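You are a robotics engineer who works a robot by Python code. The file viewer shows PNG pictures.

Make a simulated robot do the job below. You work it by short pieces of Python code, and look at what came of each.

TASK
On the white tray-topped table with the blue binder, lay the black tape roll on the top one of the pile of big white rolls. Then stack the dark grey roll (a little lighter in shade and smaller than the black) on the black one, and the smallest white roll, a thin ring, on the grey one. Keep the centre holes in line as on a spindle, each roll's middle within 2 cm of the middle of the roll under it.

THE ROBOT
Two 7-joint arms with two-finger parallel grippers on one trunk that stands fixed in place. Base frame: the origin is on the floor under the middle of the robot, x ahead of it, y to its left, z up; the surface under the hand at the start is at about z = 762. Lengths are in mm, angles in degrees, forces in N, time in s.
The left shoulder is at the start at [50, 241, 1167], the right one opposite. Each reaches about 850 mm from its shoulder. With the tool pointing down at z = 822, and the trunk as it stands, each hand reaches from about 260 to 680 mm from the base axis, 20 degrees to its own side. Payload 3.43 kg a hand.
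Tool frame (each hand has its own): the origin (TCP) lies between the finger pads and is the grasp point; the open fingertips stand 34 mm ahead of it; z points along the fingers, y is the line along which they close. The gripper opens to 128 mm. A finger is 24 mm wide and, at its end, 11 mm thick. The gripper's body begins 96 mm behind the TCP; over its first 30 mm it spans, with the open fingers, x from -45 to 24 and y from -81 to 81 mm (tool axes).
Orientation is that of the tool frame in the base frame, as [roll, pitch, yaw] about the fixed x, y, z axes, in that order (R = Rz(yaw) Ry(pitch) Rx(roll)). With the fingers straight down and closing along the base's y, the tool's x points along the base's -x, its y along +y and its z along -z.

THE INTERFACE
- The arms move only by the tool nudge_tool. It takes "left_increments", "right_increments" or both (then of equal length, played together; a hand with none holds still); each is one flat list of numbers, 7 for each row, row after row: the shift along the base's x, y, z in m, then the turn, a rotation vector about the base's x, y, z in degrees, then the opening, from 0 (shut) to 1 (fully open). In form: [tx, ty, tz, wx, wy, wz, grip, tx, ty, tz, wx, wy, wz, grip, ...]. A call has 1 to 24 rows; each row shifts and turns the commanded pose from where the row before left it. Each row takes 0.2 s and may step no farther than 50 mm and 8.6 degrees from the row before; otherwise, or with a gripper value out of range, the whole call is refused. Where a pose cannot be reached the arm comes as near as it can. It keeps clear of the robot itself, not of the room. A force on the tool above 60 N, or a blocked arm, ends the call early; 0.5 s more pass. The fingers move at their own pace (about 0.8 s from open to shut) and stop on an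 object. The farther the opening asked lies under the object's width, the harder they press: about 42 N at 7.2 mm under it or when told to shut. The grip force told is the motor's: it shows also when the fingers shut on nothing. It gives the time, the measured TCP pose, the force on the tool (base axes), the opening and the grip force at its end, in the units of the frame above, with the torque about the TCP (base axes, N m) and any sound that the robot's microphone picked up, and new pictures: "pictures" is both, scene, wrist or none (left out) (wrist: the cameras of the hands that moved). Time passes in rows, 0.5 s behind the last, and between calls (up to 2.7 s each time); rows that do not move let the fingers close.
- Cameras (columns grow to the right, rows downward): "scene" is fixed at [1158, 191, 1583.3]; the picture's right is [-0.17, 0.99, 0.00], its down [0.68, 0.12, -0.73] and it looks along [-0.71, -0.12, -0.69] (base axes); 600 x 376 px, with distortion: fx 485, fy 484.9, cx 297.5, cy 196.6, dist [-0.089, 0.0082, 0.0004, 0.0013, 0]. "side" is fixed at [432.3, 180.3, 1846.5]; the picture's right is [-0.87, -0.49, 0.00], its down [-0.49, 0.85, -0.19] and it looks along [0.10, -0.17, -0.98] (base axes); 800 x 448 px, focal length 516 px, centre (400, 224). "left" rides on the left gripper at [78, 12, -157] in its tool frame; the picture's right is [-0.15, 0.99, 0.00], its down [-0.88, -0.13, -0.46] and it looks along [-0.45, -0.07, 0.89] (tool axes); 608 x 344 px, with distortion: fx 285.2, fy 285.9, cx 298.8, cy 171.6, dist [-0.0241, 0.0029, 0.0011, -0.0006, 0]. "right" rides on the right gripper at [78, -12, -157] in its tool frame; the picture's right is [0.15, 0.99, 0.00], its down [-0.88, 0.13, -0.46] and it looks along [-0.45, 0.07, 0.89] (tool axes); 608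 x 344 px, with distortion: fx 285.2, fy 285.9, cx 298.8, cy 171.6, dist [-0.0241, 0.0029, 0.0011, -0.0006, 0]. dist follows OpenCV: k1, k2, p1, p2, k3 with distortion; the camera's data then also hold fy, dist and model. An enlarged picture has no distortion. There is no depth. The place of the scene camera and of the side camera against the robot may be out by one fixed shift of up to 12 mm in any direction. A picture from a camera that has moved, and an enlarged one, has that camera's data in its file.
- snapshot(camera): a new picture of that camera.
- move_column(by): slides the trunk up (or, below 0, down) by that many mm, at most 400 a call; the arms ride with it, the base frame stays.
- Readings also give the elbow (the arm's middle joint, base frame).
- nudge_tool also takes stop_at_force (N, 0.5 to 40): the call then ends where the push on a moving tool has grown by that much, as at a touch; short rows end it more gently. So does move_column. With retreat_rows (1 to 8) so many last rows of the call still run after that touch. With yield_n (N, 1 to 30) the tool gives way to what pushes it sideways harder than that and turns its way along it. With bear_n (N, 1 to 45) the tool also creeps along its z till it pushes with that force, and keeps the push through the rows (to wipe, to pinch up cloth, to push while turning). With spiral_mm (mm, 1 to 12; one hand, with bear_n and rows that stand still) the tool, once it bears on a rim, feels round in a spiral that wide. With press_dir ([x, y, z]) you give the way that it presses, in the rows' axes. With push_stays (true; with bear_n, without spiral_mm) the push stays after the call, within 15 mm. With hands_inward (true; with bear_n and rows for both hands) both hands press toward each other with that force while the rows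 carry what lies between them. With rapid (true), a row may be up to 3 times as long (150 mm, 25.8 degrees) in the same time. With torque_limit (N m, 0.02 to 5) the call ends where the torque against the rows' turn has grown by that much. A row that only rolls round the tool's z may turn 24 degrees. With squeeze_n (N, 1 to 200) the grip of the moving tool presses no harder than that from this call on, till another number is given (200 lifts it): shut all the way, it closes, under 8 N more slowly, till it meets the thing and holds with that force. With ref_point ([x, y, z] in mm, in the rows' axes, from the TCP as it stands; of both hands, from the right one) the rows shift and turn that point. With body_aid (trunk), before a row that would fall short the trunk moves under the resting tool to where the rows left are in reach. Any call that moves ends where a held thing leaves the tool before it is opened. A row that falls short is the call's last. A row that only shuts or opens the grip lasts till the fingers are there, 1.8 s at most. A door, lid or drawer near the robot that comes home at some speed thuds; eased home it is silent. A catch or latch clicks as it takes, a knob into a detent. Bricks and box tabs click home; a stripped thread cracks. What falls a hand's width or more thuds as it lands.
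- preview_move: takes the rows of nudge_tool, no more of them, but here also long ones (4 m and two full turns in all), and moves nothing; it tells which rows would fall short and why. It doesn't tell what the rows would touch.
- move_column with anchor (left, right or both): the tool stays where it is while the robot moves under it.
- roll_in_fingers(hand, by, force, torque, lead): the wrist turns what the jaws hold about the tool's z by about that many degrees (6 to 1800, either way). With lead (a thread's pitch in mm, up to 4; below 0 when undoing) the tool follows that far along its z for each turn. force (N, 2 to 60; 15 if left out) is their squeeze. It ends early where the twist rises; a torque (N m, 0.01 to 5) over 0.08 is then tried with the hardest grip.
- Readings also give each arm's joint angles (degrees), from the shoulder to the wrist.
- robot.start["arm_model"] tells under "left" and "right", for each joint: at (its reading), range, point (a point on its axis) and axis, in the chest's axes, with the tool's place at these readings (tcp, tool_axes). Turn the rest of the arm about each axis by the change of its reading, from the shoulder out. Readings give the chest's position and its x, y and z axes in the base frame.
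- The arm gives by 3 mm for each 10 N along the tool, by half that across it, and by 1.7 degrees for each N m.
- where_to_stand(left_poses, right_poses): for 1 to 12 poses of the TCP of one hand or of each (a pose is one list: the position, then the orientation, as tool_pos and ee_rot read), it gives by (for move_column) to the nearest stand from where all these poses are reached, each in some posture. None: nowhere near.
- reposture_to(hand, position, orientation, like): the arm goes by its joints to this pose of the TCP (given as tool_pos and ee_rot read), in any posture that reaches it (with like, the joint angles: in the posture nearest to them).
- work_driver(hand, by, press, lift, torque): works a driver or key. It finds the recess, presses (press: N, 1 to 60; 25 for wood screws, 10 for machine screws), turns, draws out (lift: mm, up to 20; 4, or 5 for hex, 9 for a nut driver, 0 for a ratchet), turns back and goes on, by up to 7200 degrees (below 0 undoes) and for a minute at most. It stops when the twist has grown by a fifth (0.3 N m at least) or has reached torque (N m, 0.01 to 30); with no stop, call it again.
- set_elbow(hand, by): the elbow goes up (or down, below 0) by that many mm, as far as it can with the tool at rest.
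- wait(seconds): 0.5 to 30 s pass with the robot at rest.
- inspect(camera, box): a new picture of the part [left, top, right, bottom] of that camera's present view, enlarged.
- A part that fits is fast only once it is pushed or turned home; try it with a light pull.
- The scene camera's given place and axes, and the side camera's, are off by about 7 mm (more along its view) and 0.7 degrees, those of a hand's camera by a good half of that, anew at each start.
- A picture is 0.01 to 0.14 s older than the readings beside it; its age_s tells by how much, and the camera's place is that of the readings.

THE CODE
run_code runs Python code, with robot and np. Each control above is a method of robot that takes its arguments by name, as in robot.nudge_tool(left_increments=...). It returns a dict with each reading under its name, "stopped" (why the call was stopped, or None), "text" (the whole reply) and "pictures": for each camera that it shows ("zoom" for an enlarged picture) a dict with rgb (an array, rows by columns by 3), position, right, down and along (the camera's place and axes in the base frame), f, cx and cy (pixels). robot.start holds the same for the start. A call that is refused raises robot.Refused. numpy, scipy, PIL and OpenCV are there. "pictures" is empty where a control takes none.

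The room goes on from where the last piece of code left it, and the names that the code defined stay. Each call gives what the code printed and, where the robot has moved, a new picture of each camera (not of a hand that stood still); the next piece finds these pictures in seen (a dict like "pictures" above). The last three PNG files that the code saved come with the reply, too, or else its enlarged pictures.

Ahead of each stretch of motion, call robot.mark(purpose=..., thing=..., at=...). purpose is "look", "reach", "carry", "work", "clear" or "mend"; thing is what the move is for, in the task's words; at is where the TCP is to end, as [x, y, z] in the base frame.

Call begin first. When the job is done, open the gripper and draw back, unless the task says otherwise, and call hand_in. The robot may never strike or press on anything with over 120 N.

Request:
begin()

```text
The code runs in /workdir/runs/start0.
t: 0.0
left_tool_pos: [440.7, 210.5, 1104.6]
left_ee_rot: [179.9, 0.0, -179.9]
left_force: [0.4, 0.3, -0.5]
left_wrist_torque: [0.01, -0.01, -0.01]
left_opening: 128.0
left_grip_force: 0.1
left_joint angles: [105.0, 43.5, -77.7, 98.5, -75.1, 110.3, -121.1]
left_elbow: [279.7, 441.0, 1231.2]
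right_tool_pos: [451.8, -232.3, 1048.7]
right_ee_rot: [-179.9, 0.1, 179.9]
right_force: [-0.1, 0.1, -0.8]
right_wrist_torque: [0.02, 0.04, -0.02]
right_opening: 128.2
right_grip_force: 0.1
right_joint angles: [95.6, 47.4, -75.8, 101.1, -82.5, 107.1, -124.7]
right_elbow: [273.3, -456.8, 1191.6]
trunk travel left (down, up): [-338.0, 63.0]
chest position: [-0.7, -0.2, 1167.2]
chest axes: [[1.0, 0.0, 0.0], [0.0, 1.0, 0.0], [0.0, 0.0, 1.0]]
at 0 s; pictures: scene, right, left, side
```

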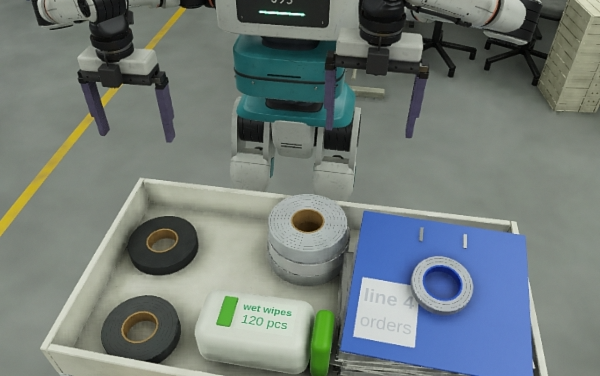

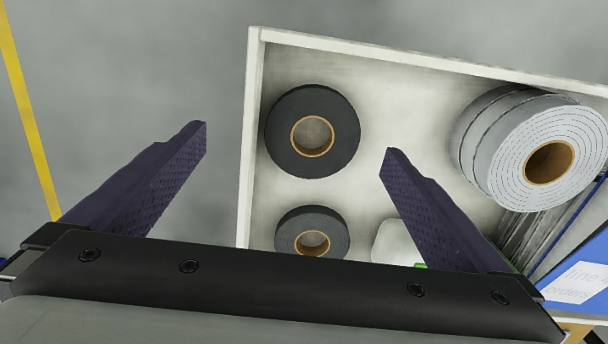

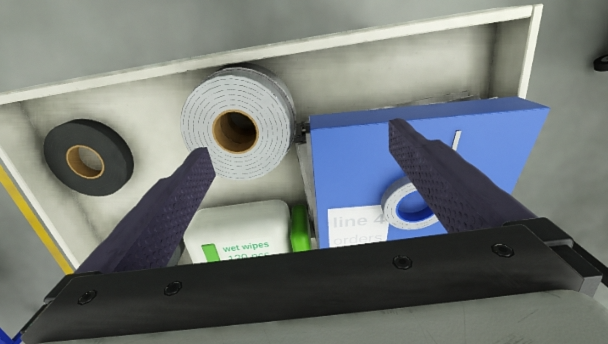

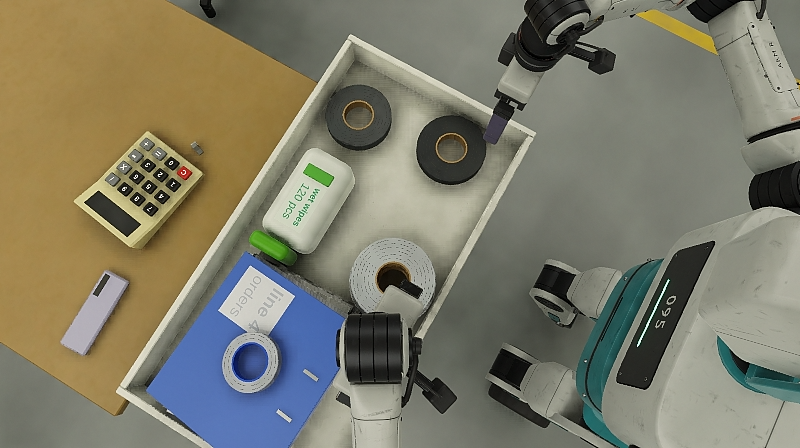

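```python
import json
from PIL import Image
print(robot.start.keys())
for k,p in robot.start['pictures'].items():
    print(k,{a:b for a,b in p.items() if a!='rgb'})
print(robot.start['arm_model'])
Z={}
def zoom(name,cam,box):
    r=robot.inspect(camera=cam,box=box)
    p=r['pictures']['zoom']; Z[name]=p
    Image.fromarray(p['rgb']).save(name+'.png')
    print(name,p['rgb'].shape,{a:b for a,b in p.items() if a!='rgb'})
    return p
zoom('sc_dark','scene',[80,195,260,375])
zoom('sd_dark','side',[310,60,510,200])
zoom('r_dark','right',[230,70,410,270])
```

```text
dict_keys(['stopped', 'text', 't', 'left_tool_pos', 'left_ee_rot', 'left_force', 'left_wrist_torque', 'left_opening', 'left_grip_force', 'left_joint angles', 'left_elbow', 'right_tool_pos', 'right_ee_rot', 'right_force', 'right_wrist_torque', 'right_opening', 'right_grip_force', 'right_joint angles', 'right_elbow', 'trunk travel left (down, up)', 'chest position', 'chest axes', 'pictures', 'arm_model'])
scene {'position': array([1158. ,  191. , 1583.3]), 'right': array([-0.1703,  0.9854,  0.    ]), 'down': array([ 0.6785,  0.1172, -0.7252]), 'along': array([-0.7146, -0.1235, -0.6885]), 'f': 485.0, 'cx': 297.5, 'cy': 196.6, 'fy': 484.9, 'dist': array([-0.089 ,  0.0082,  0.0004,  0.0013,  0.    ]), 'model': 'radial', 'age_s': 0.08}
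right {'position': array([ 373.4, -244.3, 1203.9]), 'right': array([-0.1442,  0.9895,  0.0022]), 'down': array([0.8806, 0.1273, 0.4565]), 'along': array([ 0.4514,  0.0678, -0.8897]), 'f': 285.2, 'cx': 298.8, 'cy': 171.6, 'fy': 285.9, 'dist': array([-0.0241,  0.0029,  0.0011, -0.0006,  0.    ]), 'model': 'radial', 'age_s': 0.036}
left {'position': array([ 361.9,  221.1, 1262.1]), 'right': array([1.449e-01, 9.895e-01, 3.000e-04]), 'down': array([ 0.8802, -0.1291,  0.4567]), 'along': array([ 0.452 , -0.0659, -0.8896]), 'f': 285.2, 'cx': 298.8, 'cy': 171.6, 'fy': 285.9, 'dist': array([-0.0241,  0.0029,  0.0011, -0.0006,  0.    ]), 'model': 'radial', 'age_s': 0.028}
side {'position': array([ 432.3,  180.3, 1846.5]), 'right': array([-0.869 , -0.4949,  0.    ]), 'down': array([-0.4854,  0.8524, -0.1944]), 'along': array([ 0.0962, -0.1689, -0.9809]), 'f': 515.7, 'cx': 400.0, 'cy': 224.0, 'age_s': 0.049}
{'left': {'at': [104.95, 43.5, -77.71, 98.47, -75.11, 110.3, -121.09], 'range': [[-66.0, 170.0], [-23.0, 147.0], [-147.0, 147.0], [2.0, 144.0], [-164.0, 164.0], [-115.0, 115.0], [-172.0, 172.0]], 'point': [[50.0, 176.7, 0.0], [50.0, 241.1, 0.0], [115.2, 305.2, 17.4], [279.2, 440.4, 65.6], [341.3, 374.9, 103.8], [440.3, 211.2, 174.7], [440.3, 211.1, 119.7]], 'axis': [[0.0, -1.0, 0.0], [-0.258, 0.0, 0.9661], [-0.7008, -0.6883, -0.1872], [0.3937, -0.1544, -0.9062], [-0.4852, 0.8024, -0.3474], [0.8557, 0.5174, 0.0], [-0.0003, 0.0005, 1.0]], 'slides': [False, False, False, False, False, False, False], 'tcp': [440.4, 211.0, -61.3], 'tool_axes': [[-1.0, -0.0011, -0.0003], [-0.0011, 1.0, -0.0005], [0.0003, -0.0005, -1.0]]}, 'right': {'at': [95.56, 47.42, -75.8, 101.07, -82.5, 107.11, -124.68], 'range': [[-66.0, 170.0], [-23.0, 147.0], [-147.0, 147.0], [2.0, 144.0], [-164.0, 164.0], [-115.0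, 115.0], [-172.0, 172.0]], 'point': [[50.0, -176.8, 0.0], [50.0, -241.2, 0.0], [112.6, -309.6, 6.1], [272.5, -456.3, 26.6], [340.6, -392.9, 57.4], [451.8, -232.7, 117.6], [451.8, -232.7, 62.6]], 'axis': [[0.0, -1.0, 0.0], [0.0968, 0.0, -0.9953], [0.6734, -0.7363, 0.0655], [-0.2737, -0.166, 0.9474], [0.5447, 0.7851, 0.295], [-0.8217, 0.57, 0.0002], [0.0003, 0.0008, -1.0]], 'slides': [False, False, False, False, False, False, False], 'tcp': [451.8, -232.5, -118.4], 'tool_axes': [[-1.0, 0.0012, -0.0003], [0.0012, 1.0, 0.0008], [0.0003, 0.0008, -1.0]]}}
sc_dark (377, 600, 3) {'position': array([1158. ,  191. , 1583.3]), 'right': array([-0.1703,  0.9854,  0.    ]), 'down': array([ 0.6785,  0.1172, -0.7252]), 'along': array([-0.7146, -0.1235, -0.6885]), 'f': 982.6, 'cx': 565.8, 'cy': 3.3, 'age_s': 0.08}
sd_dark (448, 800, 3) {'position': array([ 432.3,  180.3, 1846.5]), 'right': array([-0.869 , -0.4949,  0.    ]), 'down': array([-0.4854,  0.8524, -0.1944]), 'along': array([ 0.0962, -0.1689, -0.9809]), 'f': 1650.4, 'cx': 368.0, 'cy': 524.8, 'age_s': 0.049}
r_dark (346, 608, 3) {'position': array([ 373.4, -244.3, 1203.9]), 'right': array([-0.1442,  0.9895,  0.0022]), 'down': array([0.8806, 0.1273, 0.4565]), 'along': array([ 0.4514,  0.0678, -0.8897]), 'f': 490.6, 'cx': 266.9, 'cy': 175.7, 'age_s': 0.036}
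at 0 s; pictures: sc_dark.png, sd_dark.png, r_dark.png
```

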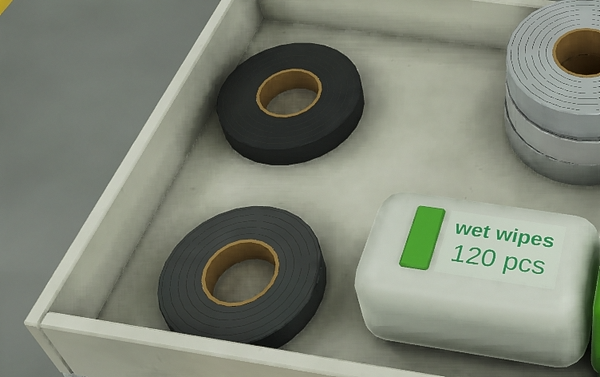

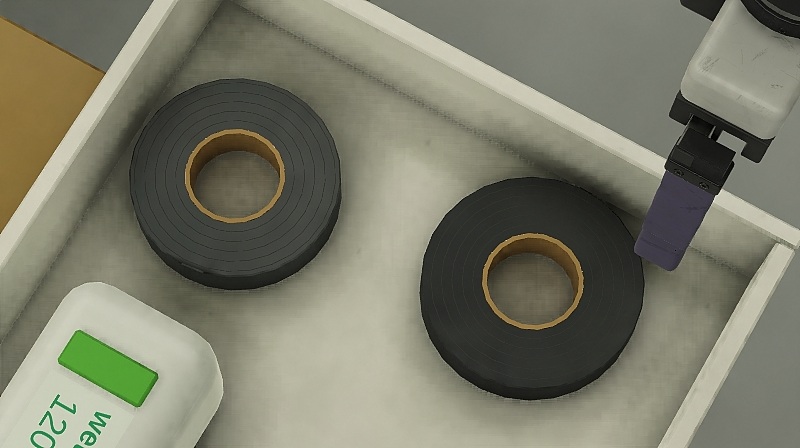

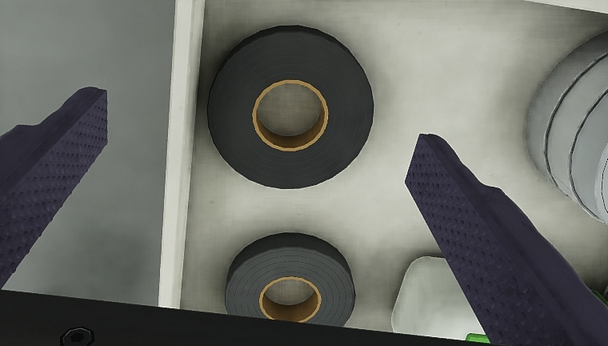

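```python
zoom('sc_w','scene',[255,180,485,325])
zoom('sd_w','side',[205,225,455,405])
zoom('l_w','left',[165,45,465,245])
```

```text
sc_w (377, 600, 3) {'position': array([1158. ,  191. , 1583.3]), 'right': array([-0.1703,  0.9854,  0.    ]), 'down': array([ 0.6785,  0.1172, -0.7252]), 'along': array([-0.7146, -0.1235, -0.6885]), 'f': 1236.9, 'cx': 111.0, 'cy': 42.9, 'age_s': 0.08}
sd_w (448, 800, 3) {'position': array([ 432.3,  180.3, 1846.5]), 'right': array([-0.869 , -0.4949,  0.    ]), 'down': array([-0.4854,  0.8524, -0.1944]), 'along': array([ 0.0962, -0.1689, -0.9809]), 'f': 1283.6, 'cx': 574.2, 'cy': -2.5, 'age_s': 0.049}
l_w (346, 608, 3) {'position': array([ 361.9,  221.1, 1262.1]), 'right': array([1.449e-01, 9.895e-01, 3.000e-04]), 'down': array([ 0.8802, -0.1291,  0.4567]), 'along': array([ 0.452 , -0.0659, -0.8896]), 'f': 487.7, 'cx': 275.2, 'cy': 219.3, 'age_s': 0.028}
at 0 s; pictures: sc_w.png, sd_w.png, l_w.png
```

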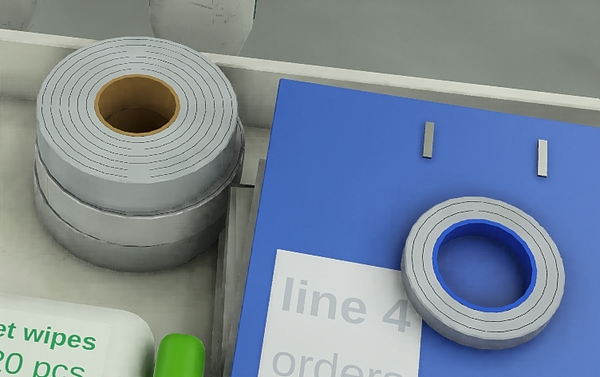

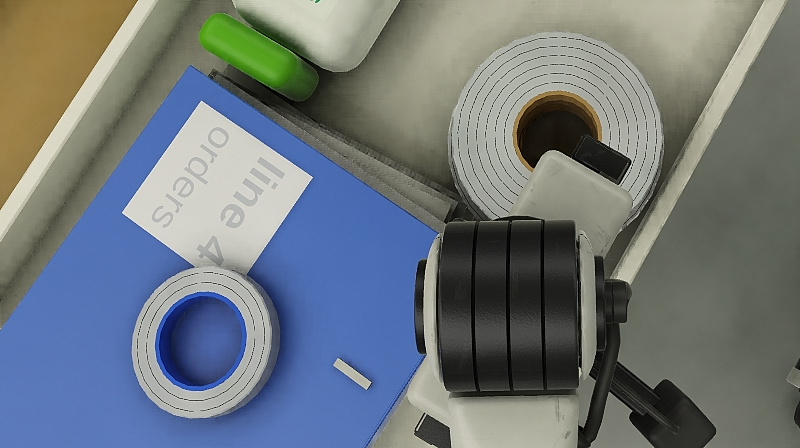

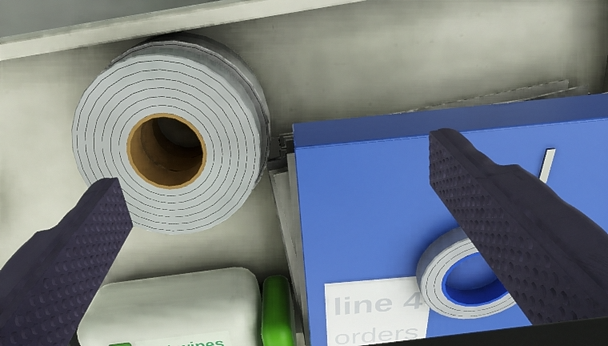

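```python
import cv2
def ray(p,u,v):
    if 'dist' in p:
        K=np.array([[p['f'],0,p['cx']],[0,p.get('fy',p['f']),p['cy']],[0,0,1]])
        x,y=cv2.undistortPoints(np.array([[[u,v]]],float),K,np.array(p['dist']))[0,0]
    else:
        x=(u-p['cx'])/p['f'];y=(v-p['cy'])/p['f']
    d=p['along']+x*p['right']+y*p['down']
    return np.array(p['position'],float),d/np.linalg.norm(d)
def proj(p,P):
    P=np.atleast_2d(P)-p['position']
    x=P@p['right']/(P@p['along']);y=P@p['down']/(P@p['along'])
    if 'dist' in p:
        k1,k2,p1,p2,k3=p['dist'];r2=x*x+y*y;s=1+k1*r2+k2*r2**2+k3*r2**3
        x,y=x*s+2*p1*x*y+p2*(r2+2*x*x),y*s+p1*(r2+2*y*y)+2*p2*x*y
    return np.c_[p['f']*x+p['cx'],p.get('fy',p['f'])*y+p['cy']]
def tri(obs):
    A=np.zeros((3,3));b=np.zeros(3);R=[]
    for p,u,v in obs:
        o,d=ray(p,u,v);M=np.eye(3)-np.outer(d,d);A+=M;b+=M@o;R.append((o,M))
    X=np.linalg.solve(A,b)
    return X.round(1),[round(float(np.linalg.norm(M@(X-o))),1) for o,M in R]
def onz(p,u,v,z):
    o,d=ray(p,u,v);return (o+d*(z-o[2])/d[2]).round(1)
S=robot.start['pictures']
print('black',tri([(Z['sc_dark'],289,93),(Z['sd_dark'],533,281),(Z['r_dark'],290,116)]))
print('grey',tri([(Z['sc_dark'],240,272.5),(Z['sd_dark'],235,175.5),(Z['r_dark'],290,300)]))
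print('white',tri([(Z['sc_w'],137,105),(Z['sd_w'],557,135),(Z['l_w'],167,151),(S['right'],549,162)]))
print('ring',tri([(Z['sc_w'],484,265),(Z['sd_w'],201,341)]))
zoom('sd_black','side',[405,105,497,195]);zoom('sd_grey','side',[313,72,405,162]);zoom('sd_ring','side',[207,317,297,407]);zoom('sd_white','side',[343,230,443,330])
zoom('sc_black','scene',[115,208,210,282]);zoom('sc_grey','scene',[93,288,188,368]);zoom('sc_ring','scene',[398,248,488,320]);zoom('sc_white','scene',[255,188,360,292])
zoom('r_black','right',[255,76,370,186]);zoom('r_grey','right',[265,196,360,268]);zoom('r_white','right',[440,75,608,220])
zoom('l_black','left',[35,110,142,204]);zoom('l_white','left',[172,55,305,188]);zoom('l_ring','left',[372,168,455,240])
```

```text
black (array([ 523. , -206.4,  793. ]), [11.1, 5.5, 5.8])
grey (array([ 734.6, -171.5,  790.7]), [10.5, 4.0, 6.9])
white (array([484.4, 106.1, 868.7]), [10.5, 5.5, 4.6, 3.2])
ring (array([629.7, 357.2, 912.8]), [6.6, 6.6])
sd_black (448, 800, 3) {'position': array([ 432.3,  180.3, 1846.5]), 'right': array([-0.869 , -0.4949,  0.    ]), 'down': array([-0.4854,  0.8524, -0.1944]), 'along': array([ 0.0962, -0.1689, -0.9809]), 'f': 2567.3, 'cx': 146.1, 'cy': 592.4, 'age_s': 0.049}
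sd_grey (448, 800, 3) {'position': array([ 432.3,  180.3, 1846.5]), 'right': array([-0.869 , -0.4949,  0.    ]), 'down': array([-0.4854,  0.8524, -0.1944]), 'along': array([ 0.0962, -0.1689, -0.9809]), 'f': 2567.3, 'cx': 604.1, 'cy': 756.6, 'age_s': 0.049}
sd_ring (448, 800, 3) {'position': array([ 432.3,  180.3, 1846.5]), 'right': array([-0.869 , -0.4949,  0.    ]), 'down': array([-0.4854,  0.8524, -0.1944]), 'along': array([ 0.0962, -0.1689, -0.9809]), 'f': 2567.3, 'cx': 1136.7, 'cy': -462.9, 'age_s': 0.049}
sd_white (448, 800, 3) {'position': array([ 432.3,  180.3, 1846.5]), 'right': array([-0.869 , -0.4949,  0.    ]), 'down': array([-0.4854,  0.8524, -0.1944]), 'along': array([ 0.0962, -0.1689, -0.9809]), 'f': 2310.6, 'cx': 431.4, 'cy': -26.9, 'age_s': 0.049}
sc_black (377, 600, 3) {'position': array([1158. ,  191. , 1583.3]), 'right': array([-0.1703,  0.9854,  0.    ]), 'down': array([ 0.6785,  0.1172, -0.7252]), 'along': array([-0.7146, -0.1235, -0.6885]), 'f': 2423.1, 'cx': 983.2, 'cy': -57.5, 'age_s': 0.08}
sc_grey (377, 600, 3) {'position': array([1158. ,  191. , 1583.3]), 'right': array([-0.1703,  0.9854,  0.    ]), 'down': array([ 0.6785,  0.1172, -0.7252]), 'along': array([-0.7146, -0.1235, -0.6885]), 'f': 2166.9, 'cx': 1017.4, 'cy': -411.8, 'age_s': 0.08}
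sc_ring (377, 600, 3) {'position': array([1158. ,  191. , 1583.3]), 'right': array([-0.1703,  0.9854,  0.    ]), 'down': array([ 0.6785,  0.1172, -0.7252]), 'along': array([-0.7146, -0.1235, -0.6885]), 'f': 2466.5, 'cx': -449.7, 'cy': -262.7, 'age_s': 0.08}
sc_white (377, 600, 3) {'position': array([1158. ,  191. , 1583.3]), 'right': array([-0.1703,  0.9854,  0.    ]), 'down': array([ 0.6785,  0.1172, -0.7252]), 'along': array([-0.7146, -0.1235, -0.6885]), 'f': 1747.8, 'cx': 263.8, 'cy': 31.1, 'age_s': 0.08}
r_black (346, 608, 3) {'position': array([ 373.4, -244.3, 1203.9]), 'right': array([-0.1442,  0.9895,  0.0022]), 'down': array([0.8806, 0.1273, 0.4565]), 'along': array([ 0.4514,  0.0678, -0.8897]), 'f': 893.4, 'cx': 260.6, 'cy': 300.5, 'age_s': 0.036}
r_grey (346, 608, 3) {'position': array([ 373.4, -244.3, 1203.9]), 'right': array([-0.1442,  0.9895,  0.0022]), 'down': array([0.8806, 0.1273, 0.4565]), 'along': array([ 0.4514,  0.0678, -0.8897]), 'f': 1366.4, 'cx': 237.9, 'cy': -116.7, 'age_s': 0.036}
r_white (346, 608, 3) {'position': array([ 373.4, -244.3, 1203.9]), 'right': array([-0.1442,  0.9895,  0.0022]), 'down': array([0.8806, 0.1273, 0.4565]), 'along': array([ 0.4514,  0.0678, -0.8897]), 'f': 661.4, 'cx': -141.7, 'cy': 231.3, 'age_s': 0.036}
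l_black (346, 608, 3) {'position': array([ 361.9,  221.1, 1262.1]), 'right': array([1.449e-01, 9.895e-01, 3.000e-04]), 'down': array([ 0.8802, -0.1291,  0.4567]), 'along': array([ 0.452 , -0.0659, -0.8896]), 'f': 1030.9, 'cx': 1075.0, 'cy': 227.4, 'age_s': 0.028}
l_white (346, 608, 3) {'position': array([ 361.9,  221.1, 1262.1]), 'right': array([1.449e-01, 9.895e-01, 3.000e-04]), 'down': array([ 0.8802, -0.1291,  0.4567]), 'along': array([ 0.452 , -0.0659, -0.8896]), 'f': 736.6, 'cx': 460.9, 'cy': 303.3, 'age_s': 0.028}
l_ring (346, 608, 3) {'position': array([ 361.9,  221.1, 1262.1]), 'right': array([1.449e-01, 9.895e-01, 3.000e-04]), 'down': array([ 0.8802, -0.1291,  0.4567]), 'along': array([ 0.452 , -0.0659, -0.8896]), 'f': 1359.9, 'cx': -246.7, 'cy': 17.7, 'age_s': 0.028}
at 0 s; pictures: l_black.png, l_white.png, l_ring.png
```

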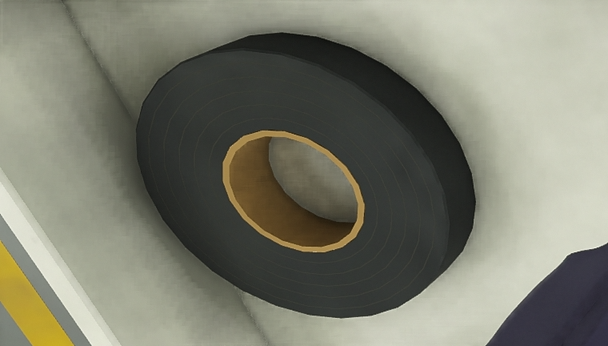

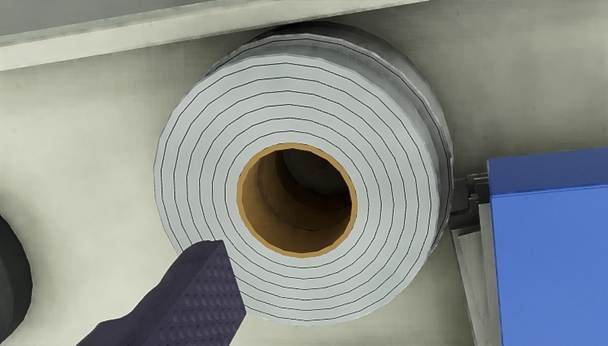

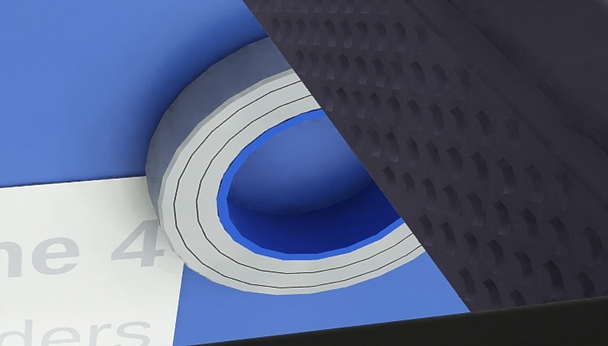

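```python
def mont(names,fn,nc=2):
    ims=[Z[n]['rgb'] for n in names]
    while len(ims)%nc: ims.append(np.zeros_like(ims[0]))
    Image.fromarray(np.vstack([np.hstack(ims[i:i+nc]) for i in range(0,len(ims),nc)])).save(fn)
mont(['sd_black','sd_grey','sd_ring','sd_white'],'m1.png')
mont(['sc_black','sc_grey','sc_ring','sc_white'],'m2.png')
mont(['r_black','r_grey','r_white'],'m3.png')
```

```text
at 0 s; pictures: m1.png, m2.png, m3.png
```

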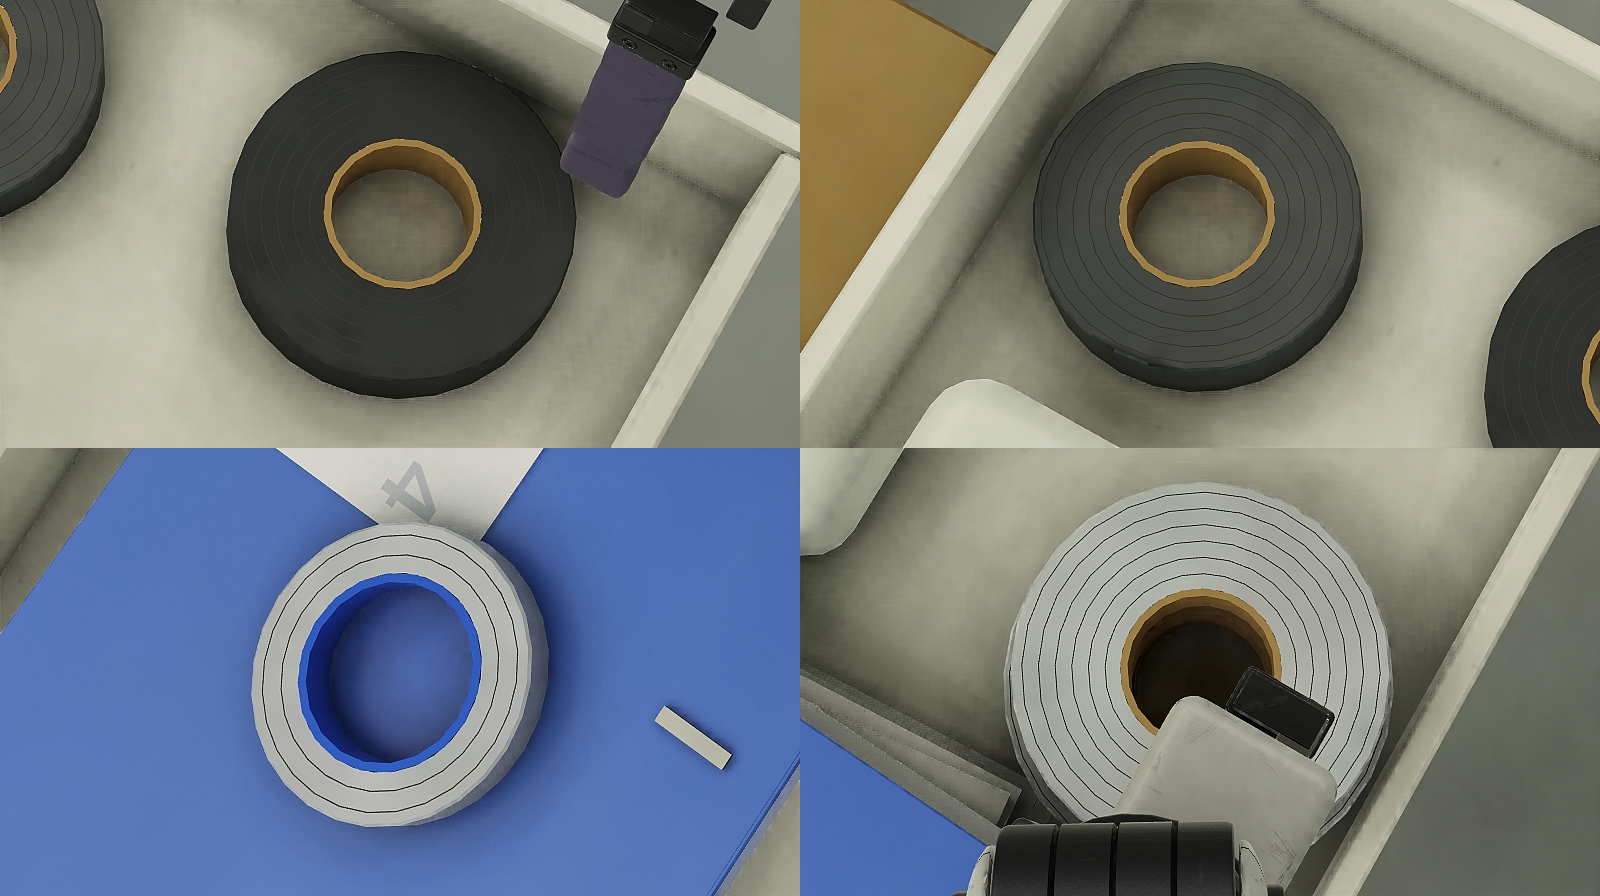

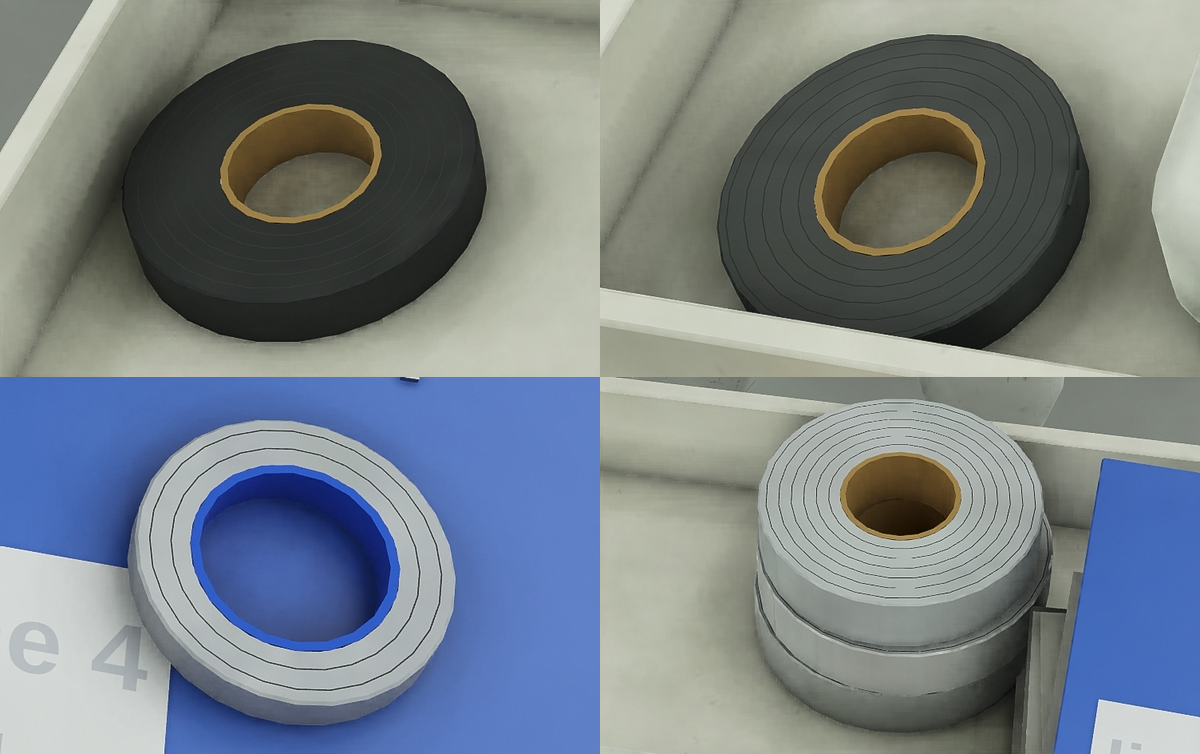

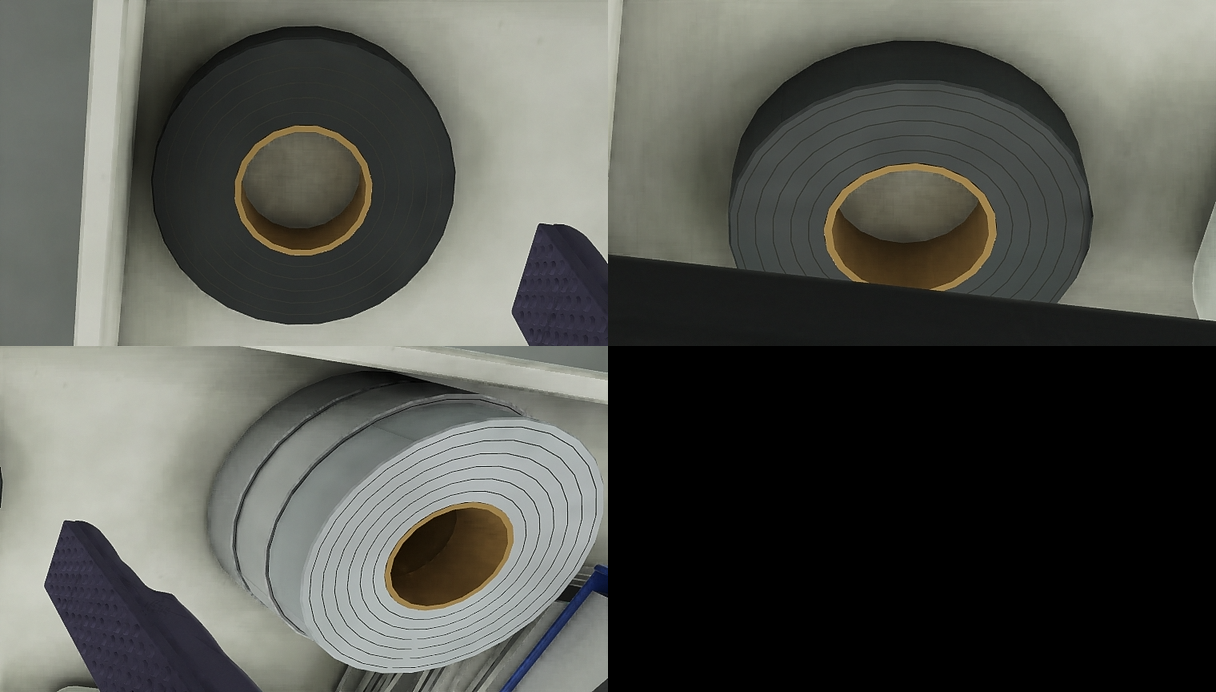

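```python
from scipy import ndimage as ndi
def core_pts(p,seed,kind='orange',rmax=140,n=72):
    im=p['rgb'].astype(float)
    if kind=='orange': f=(im[...,0]-im[...,2])
    else: f=(im[...,2]-im[...,0])
    f=ndi.gaussian_filter(f,0.7)
    g=ndi.gaussian_filter(im[...,0],0.7)
    out=[]
    for a in np.linspace(0,2*np.pi,n,endpoint=False):
        r=np.arange(5,rmax,0.25);u=seed[0]+r*np.cos(a);v=seed[1]+r*np.sin(a)
        s=ndi.map_coordinates(f,[v,u],order=1)
        if kind=='orange':
            idx=np.where(s>70)[0]
            if len(idx)==0: continue
            i=idx[-1]; pk=s[max(0,i-16):i+1].max()
            while i<len(s)-1 and s[i]>pk/2: i+=1
            out.append((u[i],v[i]))
        else:
            t=ndi.map_coordinates(g,[v,u],order=1)
            idx=np.where(t>112)[0]
            if len(idx)==0: continue
            i=idx[0]
            if s[max(0,i-16)]>80: out.append((u[i],v[i]))
    return np.array(out)+0.5
seeds={'sd_black':(402,213),'sd_grey':(397,214),'sd_ring':(390,224),'sd_white':(400,215),'sc_black':(301,163),'sc_grey':(300,181),'sc_ring':(295,180),'sc_white':(300,119),'r_black':(303,190),'r_grey':(302,228),'r_white':(449,210),'l_black':(293,191),'l_white':(297,200),'l_ring':(310,190)}
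CP={}
vis=[]
for n,s in seeds.items():
    pts=core_pts(Z[n],s,'blue' if 'ring' in n else 'orange',rmax=125)
    if n=='r_grey': pts=pts[pts[:,1]<270]
    if n=='sd_white': pts=pts[(pts[:,1]<225)|(pts[:,0]<345)]
    CP[n]=pts
    im=Z[n]['rgb'].copy()
    for u,v in pts: cv2.circle(im,(int(u),int(v)),1,(255,0,0),-1)
    im=np.pad(im,((150,150),(150,150),(0,0)))
    vis.append(im[s[1]+20:s[1]+280,s[0]+20:s[0]+280])
vis.append(vis[0]*0)
Image.fromarray(np.vstack([np.hstack(vis[i:i+5]) for i in (0,5,10)])).save('cp.png')
zoom('sc_rf','scene',[60,60,200,150]);zoom('sc_lf','scene',[305,55,445,145])
```

```text
sc_rf (377, 600, 3) {'position': array([1158. ,  191. , 1583.3]), 'right': array([-0.1703,  0.9854,  0.    ]), 'down': array([ 0.6785,  0.1172, -0.7252]), 'along': array([-0.7146, -0.1235, -0.6885]), 'f': 1939.5, 'cx': 986.4, 'cy': 563.9, 'age_s': 0.08}
sc_lf (377, 600, 3) {'position': array([1158. ,  191. , 1583.3]), 'right': array([-0.1703,  0.9854,  0.    ]), 'down': array([ 0.6785,  0.1172, -0.7252]), 'along': array([-0.7146, -0.1235, -0.6885]), 'f': 1980.2, 'cx': -21.0, 'cy': 587.3, 'age_s': 0.08}
at 0 s; pictures: cp.png, sc_rf.png, sc_lf.png
```

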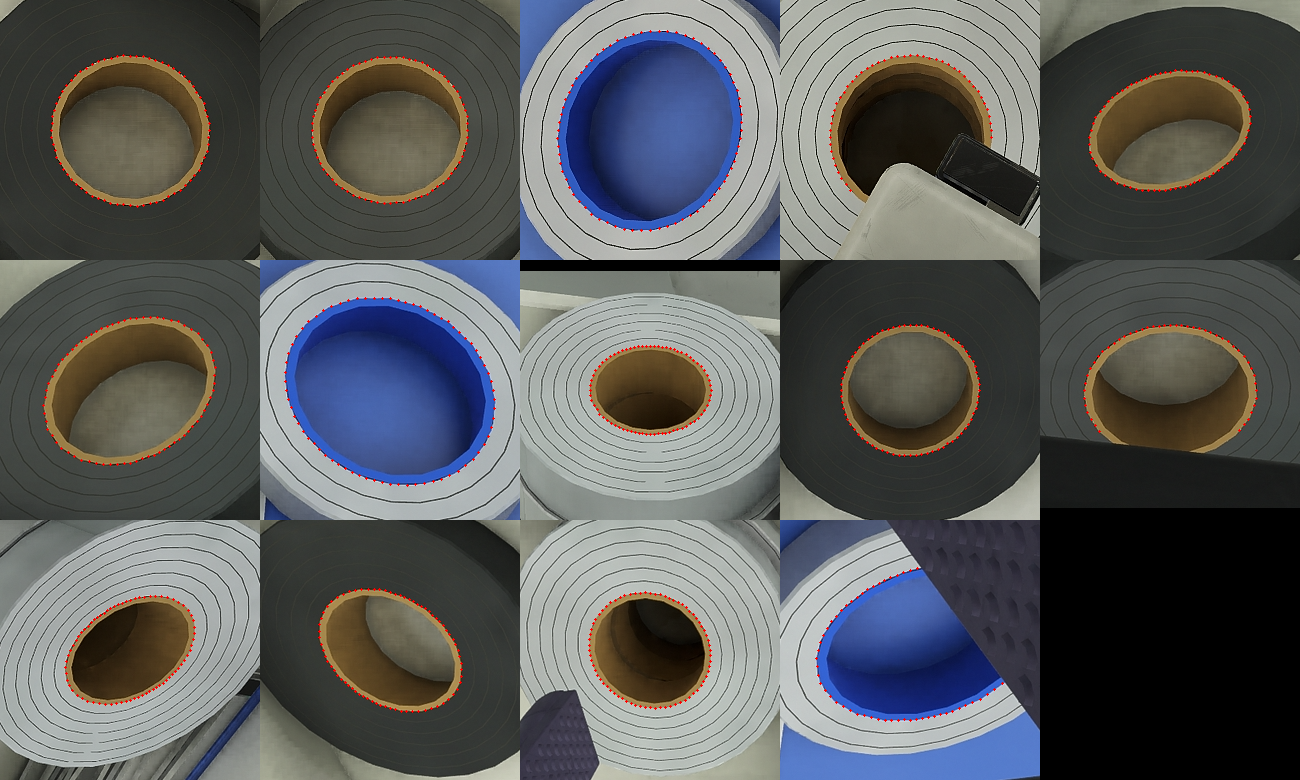

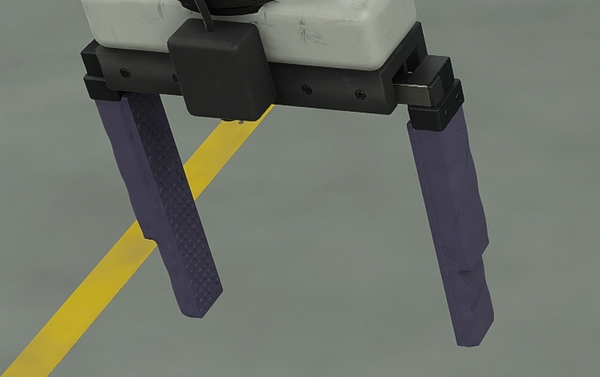

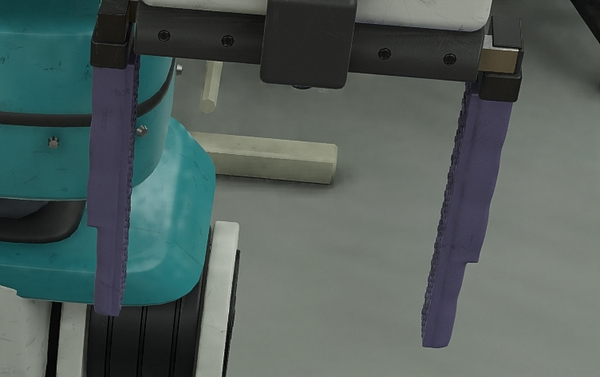

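```python
from scipy.optimize import least_squares
from scipy.spatial.transform import Rotation as Rot
def corr(p,c):
    q=dict(p);B=np.array([p['right'],p['down'],p['along']]).T
    q['position']=p['position']+B@c[:3]
    B2=B@Rot.from_rotvec(np.radians(c[3:])).as_matrix()
    q['right'],q['down'],q['along']=B2.T
    return q
def rays(p,pts):
    pts=np.atleast_2d(pts).astype(float)
    if 'dist' in p:
        K=np.array([[p['f'],0,p['cx']],[0,p.get('fy',p['f']),p['cy']],[0,0,1]])
        xy=cv2.undistortPoints(pts[:,None,:],K,np.array(p['dist']))[:,0]
    else: xy=(pts-[p['cx'],p['cy']])/p['f']
    return p['along']+xy[:,:1]*p['right']+xy[:,1:]*p['down']
def onplane(p,pts,C,n):
    d=rays(p,pts);t=((C-p['position'])@n)/(d@n);return p['position']+d*t[:,None]
def nrm(a,b):
    n=np.array([a,b,1.]);return n/np.linalg.norm(n)
cams=['sc','sd','r','l'];objs=['black','grey','white','ring']
known=[('sc_rf',(192,317),[462.8,-301.8,1014.7]),('sc_rf',(468,346),[462.8,-162.8,1014.7]),('sc_lf',(107,315),[451.7,141,1070.6]),('sc_lf',(434,347),[451.7,280,1070.6]),('sd_black',(590,183),[451.8,-158.3,1014.7])]
def res(x):
    cc={c:x[6*i:6*i+6] for i,c in enumerate(cams)};oo={o:x[24+6*i:30+6*i] for i,o in enumerate(objs)}
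    r=[]
    for c in cams:
        s=np.array([6,6,9,.5,.5,.5]) if c in('sc','sd') else np.array([2.5,2.5,4,.3,.3,.3])
        r+=list(cc[c]/s)
    for n,pts in CP.items():
        c,o=n.split('_')[:2];p=corr(Z[n],cc[c]);q=oo[o]
        P=onplane(p,pts,q[:3],nrm(q[4],q[5]))
        r+=list((np.linalg.norm(P-q[:3],axis=1)-q[3])/0.8)
    for o in objs[:3]: r+=list(oo[o][4:]/0.002)
    for n,uv,P in known:
        p=corr(Z[n],cc[n.split('_')[0]]);r+=list((proj(p,P)[0]-uv)/4)
    return np.array(r)
x0=np.r_[np.zeros(24),523,-206,793,34,0,0,734,-171,791,34,0,0,484,106,869,34,0,0,630,357,913,36,0,0]
sol=least_squares(res,x0,loss='soft_l1');x=sol.x
np.set_printoptions(suppress=True,precision=3,linewidth=150)
print(x.reshape(-1,6));print(np.sqrt(np.diag(np.linalg.inv(sol.jac.T@sol.jac))).reshape(-1,6));print(res(x)[-10:],np.std(res(x)))
CC={c:x[6*i:6*i+6] for i,c in enumerate(cams)};OO={o:x[24+6*i:30+6*i] for i,o in enumerate(objs)}
```

```text
[[   9.024    2.581    8.501   -0.083    0.411    0.091]
 [   1.543    4.784    6.687    0.142   -0.02    -0.24 ]
 [   1.234   -0.13    -1.488    0.018   -0.013    0.062]
 [   0.77     0.542    0.035    0.226    0.004    0.39 ]
 [ 521.188 -199.372  789.409   33.951   -0.       0.   ]
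 [ 732.121 -164.471  789.645   33.887   -0.      -0.   ]
 [ 484.289  111.583  867.721   33.832   -0.      -0.   ]
 [ 627.071  364.31   907.076   33.914    0.182   -0.013]]
[[3.411 2.276 3.204 0.135 0.2   0.139]
 [2.686 2.766 2.766 0.161 0.167 0.187]
 [1.509 1.549 1.222 0.168 0.153 0.179]
 [1.194 1.758 1.27  0.188 0.128 0.199]
 [1.233 1.25  2.036 0.136 0.002 0.002]
 [1.447 1.411 2.098 0.139 0.002 0.002]
 [1.301 0.932 1.685 0.133 0.002 0.002]
 [1.893 1.604 1.788 0.15  0.005 0.008]]
[ 0.481 -0.546  0.148 -0.418  0.21   0.278 -0.061  0.465 -0.152  0.085] 0.1742345144167393
at 0 s; pictures: none, as the robot has not moved
```

```python
def cz(n): return corr(Z[n],CC[n.split('_')[0]])
def rad(n,pts,dz=0):
    o=n.split('_')[1];q=OO[o];N=nrm(q[4],q[5]);C=q[:3]-N*dz
    return np.linalg.norm(onplane(cz(n),np.array(pts),C,N)-C,axis=1).round(1)
print('black outer',rad('sd_black',[(400,51),(227,220),(576,215)]),rad('r_black',[(303,324),(153,190),(455,190)]),'inner',rad('sd_black',[(331,214),(474,214)]))
print('grey outer',rad('sd_grey',[(395,62),(233,215),(561,210)]))
print('ring outer',rad('sd_ring',[(251,240),(370,379),(410,73),(532,210)]),rad('sc_ring',[(275,43),(455,205)]),'inner',rad('sd_ring',[(307,230),(473,215)]))
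print('white outer',rad('l_white',[(154,190),(310,326)]))
for dz in (18,20,22,24,26,28,30):
    print(dz,'black',rad('sc_black',[(318,152),(280,342)],dz),rad('r_black',[(303,228)],dz),'grey',rad('sc_grey',[(930,154)],dz),rad('r_grey',[(302,242),(302,40)],dz),'ring',rad('sc_ring',[(280,120),(310,348)],dz),rad('l_ring',[(295,214),(146,170)],dz),rad('sd_ring',[(549,205),(329,225)],dz))
sd=corr(S['side'],CC['sd']);sc=corr(S['scene'],CC['sc']);rr=corr(S['right'],CC['r']);ll=corr(S['left'],CC['l'])
print('tray near right',tri([(sd,536,132),(sc,139,178),(rr,249,26)]))
print('tray far right',tri([(sd,351,34),(sc,40,348)]))
print('tray near left',tri([(sc,517,221),(ll,543,4)]))
print('binder near right',tri([(cz('sc_w'),280,79),(cz('l_w'),295,148)]))
print('binder far right',tri([(cz('sd_w'),191,66),(sc,339,351)]))
print('binder near left',tri([(sc,527,235),(ll,550,107)]))
print('wipes label',tri([(cz('sd_dark'),108,368),(cz('sc_dark'),422,237)]))
```

```text
black outer [74.3 75.5 74.6] [73.7 73.9 74.6] inner [30.7 30.7]
grey outer [71.2 71.5 71.3]
ring outer [51.5 51.9 52.1 52.3] [51.3 51.4] inner [30.6 30.7]
white outer [79.2 79. ]
18 black [21.8 81.8] [26.2] grey [257.] [21.2 78.3] ring [31.4 51.3] [31.  51.5] [51.7 31.1]
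20 black [23.6 80.3] [27.1] grey [257.] [23.  76.9] ring [32.5 50.5] [33.2 51.1] [50.9 32. ]
22 black [25.4 78.8] [27.9] grey [257.1] [24.8 75.6] ring [33.6 49.7] [35.4 50.8] [50.2 33. ]
24 black [27.2 77.2] [28.7] grey [257.1] [26.5 74.3] ring [34.7 48.9] [37.6 50.5] [49.4 33.9]
26 black [29.  75.7] [29.6] grey [257.2] [28.3 72.9] ring [35.8 48.1] [39.9 50.3] [48.7 34.9]
28 black [30.9 74.2] [30.4] grey [257.2] [30.1 71.6] ring [36.9 47.3] [42.1 50.2] [48.  35.8]
30 black [32.7 72.7] [31.2] grey [257.3] [31.9 70.3] ring [38.1 46.5] [44.4 50.2] [47.2 36.8]
tray near right (array([ 381.7, -300.8,  832.6]), [1.0, 0.9, 1.6])
tray far right (array([ 828.1, -300.6,  833.2]), [0.5, 0.5])
tray near left (array([380.7, 549.4, 834.7]), [1.0, 1.0])
binder near right (array([481.7, 219.7, 911.9]), [0.1, 0.1])
binder far right (array([755.8, 204.7, 859.8]), [0.9, 0.9])
binder near left (array([496.5, 525.2, 912.4]), [1.6, 1.6])
wipes label (array([714.4,   6.5, 862.2]), [0.2, 0.2])
at 0 s; pictures: none, as the robot has not moved
```

```python
R0=Rot.from_euler('xyz',[180,0,180],degrees=True)
def ori(yaw,lean=0): return Rot.from_euler('z',yaw,degrees=True)*Rot.from_euler('y',-lean,degrees=True)*R0
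def eul(R): return [float(a) for a in R.as_euler('xyz',degrees=True)]
last=robot.start
def pose(h): return np.array(last[h+'_tool_pos'],float),Rot.from_euler('xyz',last[h+'_ee_rot'],degrees=True)
def longrows(h,wps):
    p,R=pose(h);rows=[]
    for q,Q,g in wps:
        rows+=[*((np.array(q)-p)/1000),*np.degrees((Q*R.inv()).as_rotvec()),g];p,R=np.array(q),Q
    return [float(a) for a in rows]
def wallgrasp(C,rmid,yaw,lean,zbot,th,clear=4):
    R=ori(yaw,lean);M=R.as_matrix();u=-M[:,1];z=M[:,2]
    ztip=zbot+clear+11*np.sin(np.radians(abs(lean)))
    zc=(ztip+11*np.sin(np.radians(abs(lean)))+zbot+th)/2
    mid=np.r_[C[:2],zc]+u*rmid
    tip=mid+z*((ztip-zc)/z[2])
    return tip-34*z,R
gb,Rb=wallgrasp(OO['black'],51.4,-52,0,762,28)
pb,_=wallgrasp(OO['white'],51.4,-52,0,868,28)
print(gb,pb)
print(robot.preview_move(right_increments=longrows('right',[(gb+[0,0,80],Rb,.55),(gb,Rb,.55),(gb+[0,0,140],Rb,.55),(pb+[0,0,30],Rb,.55),(pb,Rb,.55)]))['text'])
for yaw,lean in [(-25,18),(-23,20),(-21,22),(-20,25)]:
    gg,Rg=wallgrasp(OO['grey'],49.9,yaw,lean,762,28.5);pg,_=wallgrasp(OO['white'],49.9,yaw,lean,896,28.5)
    print(yaw,lean,gg,robot.where_to_stand(right_poses=[[*map(float,gg),*eul(Rg)],[*map(float,pg+[0,0,50]),*eul(Rg)]])['text'])
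    print(robot.preview_move(right_increments=longrows('right',[(gg+[0,0,80],Rg,.55),(gg,Rg,.55)]))['text'])
for lean in (0,4):
    print(robot.preview_move(left_increments=longrows('left',[([625,364,1010],ori(-3,lean),1),([625,364,928],ori(-3,lean),1)]))['text'])
```

```text
[ 480.684 -231.017  800.   ] [443.786  79.938 906.   ]
every row is in reach
-25 18 [ 705.117 -206.937  801.735] by: None
every row is in reach
-23 20 [ 706.023 -207.602  801.712] by: None
every row is in reach
-21 22 [ 706.968 -208.266  801.645] by: -100.0
every row is in reach
-20 25 [ 706.919 -208.401  801.463] by: -100.0
every row is in reach
left hand would fall short: row 1, 2 (row 1: joint 7 at its end (1 is at the shoulder); short by 13.0 mm and 0.0 degrees; another posture of the arm reaches the last pose; with body_aid the robot looks for a place from which the rows are in reach)
every row is in reach
at 0 s; pictures: scene, side
```

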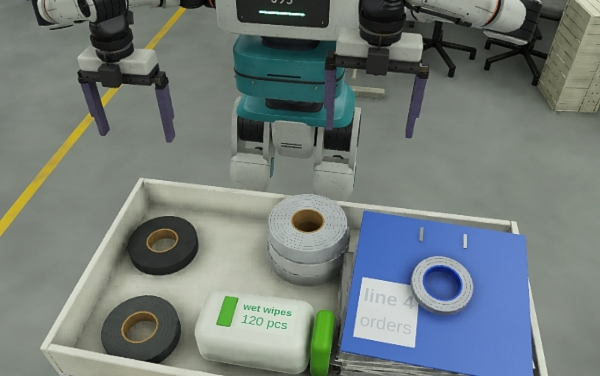

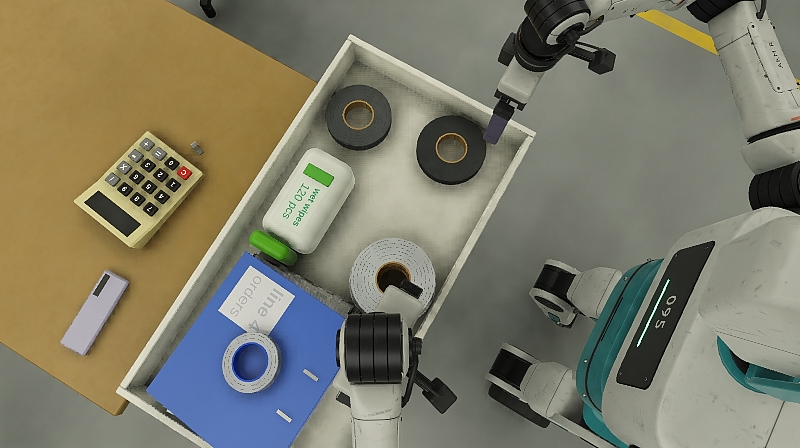

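```python
from scipy.spatial.transform import Slerp
def curve(P,rad=40):
    P=[np.array(p,float) for p in P];out=[P[0]]
    for i in range(1,len(P)-1):
        a,b,c=P[i-1],P[i],P[i+1]
        la,lc=np.linalg.norm(a-b),np.linalg.norm(c-b)
        ra=min(rad,la*(0.8 if i==1 else 0.5));rc=min(rad,lc*(0.8 if i==len(P)-2 else 0.5))
        A=b+(a-b)/la*ra;C=b+(c-b)/lc*rc
        for t in np.linspace(0,1,20): out.append((1-t)**2*A+2*t*(1-t)*b+t*t*C)
    out.append(P[-1]);out=np.array(out)
    s=np.r_[0,np.cumsum(np.linalg.norm(np.diff(out,axis=0),axis=1))]
    return out,s
def path(h,pts,R1,g,n,rad=40,rot=(0,1),g0=None,gspan=(0,1),show=False):
    p,R=pose(h)
    if R1 is None: R1=R
    C,s=curve([p]+list(pts),rad)
    t=(np.arange(n)+.5)/n;v=np.minimum(1,np.minimum(t,1-t)/0.3);f=np.r_[0,np.cumsum(v)]/v.sum()
    P=np.c_[[np.interp(f*s[-1],s,C[:,k]) for k in range(3)]].T
    w=np.degrees((R1*R.inv()).as_rotvec());fr=np.clip((f-rot[0])/(rot[1]-rot[0]),0,1)
    G=np.full(n+1,g) if g0 is None else g0+(g-g0)*np.clip((f-gspan[0])/(gspan[1]-gspan[0]),0,1)
    rows=np.c_[np.diff(P,axis=0)/1000,np.diff(fr)[:,None]*w,G[1:]]
    assert np.linalg.norm(rows[:,:3],axis=1).max()<.05 and np.linalg.norm(rows[:,3:6],axis=1).max()<8.6,rows
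    if show: print(np.c_[P,fr,G].round(2))
    return [float(a) for a in rows.ravel()]
def go(**k):
    global last
    last=robot.nudge_tool(**k);print(last['text']);return last
def L(a): return [float(round(x,1)) for x in a]
Nr=nrm(.186,-.012)
def tiltR(N):
    a=np.cross([0,0,1],N);return Rot.from_rotvec(a/np.linalg.norm(a)*np.arcsin(np.linalg.norm(a)))
Rr=tiltR(Nr)*ori(12,16)
zr=Rr.as_matrix()[:,2]
gr=OO['ring'][:3]-Nr*5+zr*(7-34)
hov=gr-zr*85
print(gr,hov,eul(Rr),zr)
lrows=path('left',[hov],Rr,1,10)
rrows=path('right',[gb+[0,0,75]],Rb,.53,10)
print(robot.preview_move(left_increments=lrows,right_increments=rrows)['text'])
print(robot.preview_move(left_increments=longrows('left',[(hov,Rr,1),(gr,Rr,1),(gr+[-10,0,60],Rr,1),([477,110,990],ori(0,16),1),([477,110,962],ori(0,16),1)]))['text'])
```

```text
[623.744 362.508 928.988] [ 616.148  356.648 1013.445] [177.14476292091499, 5.819895321501153, -168.54264685086645] [ 0.089  0.069 -0.994]
every row is in reach
every row is in reach
at 0 s; pictures: scene, side
```

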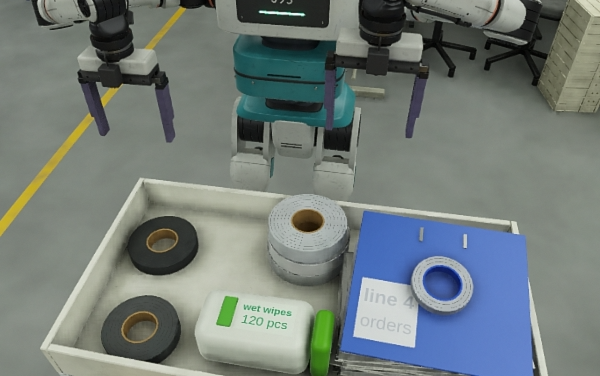

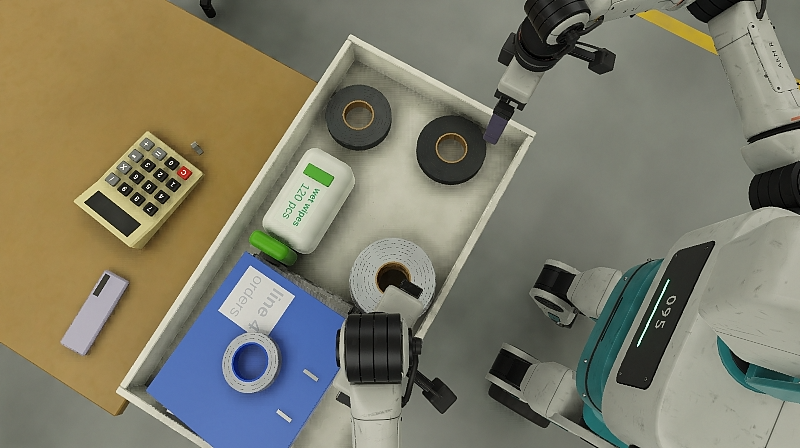

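```python
robot.mark(purpose='reach',thing='black tape roll',at=L(gb))
go(left_increments=lrows,right_increments=rrows)
```

```text
t: 2.5
left_tool_pos: [616.4, 357.9, 1013.0]
left_ee_rot: [177.1, 5.7, -168.8]
left_force: [-0.8, 0.5, -0.7]
left_wrist_torque: [0.01, -0.03, 0.02]
left_opening: 128.0
left_grip_force: 0.0
left_joint angles: [99.6, 37.0, -92.4, 54.4, -91.0, 93.6, -151.6]
left_elbow: [309.3, 411.1, 1209.4]
right_tool_pos: [479.8, -230.4, 875.1]
right_ee_rot: [179.6, 0.1, 128.2]
right_force: [0.0, -0.4, 0.4]
right_wrist_torque: [0.03, -0.01, -0.03]
right_opening: 67.9
right_grip_force: 0.0
right_joint angles: [81.2, 46.3, -88.1, 97.1, -96.6, 86.0, -77.2]
right_elbow: [276.7, -452.9, 1135.6]
left joints allow a turn about the tool's z of: [20.0, -320.0]
right joints allow a turn about the tool's z of: [250.0, -90.0]
trunk travel left (down, up): [-338.0, 63.0]
chest position: [-0.8, 0.2, 1166.9]
chest axes: [[1.0, 0.0, 0.0], [0.0, 1.0, 0.0001], [0.0, -0.0001, 1.0]]
at 2 s; pictures: scene, right, left, side
```

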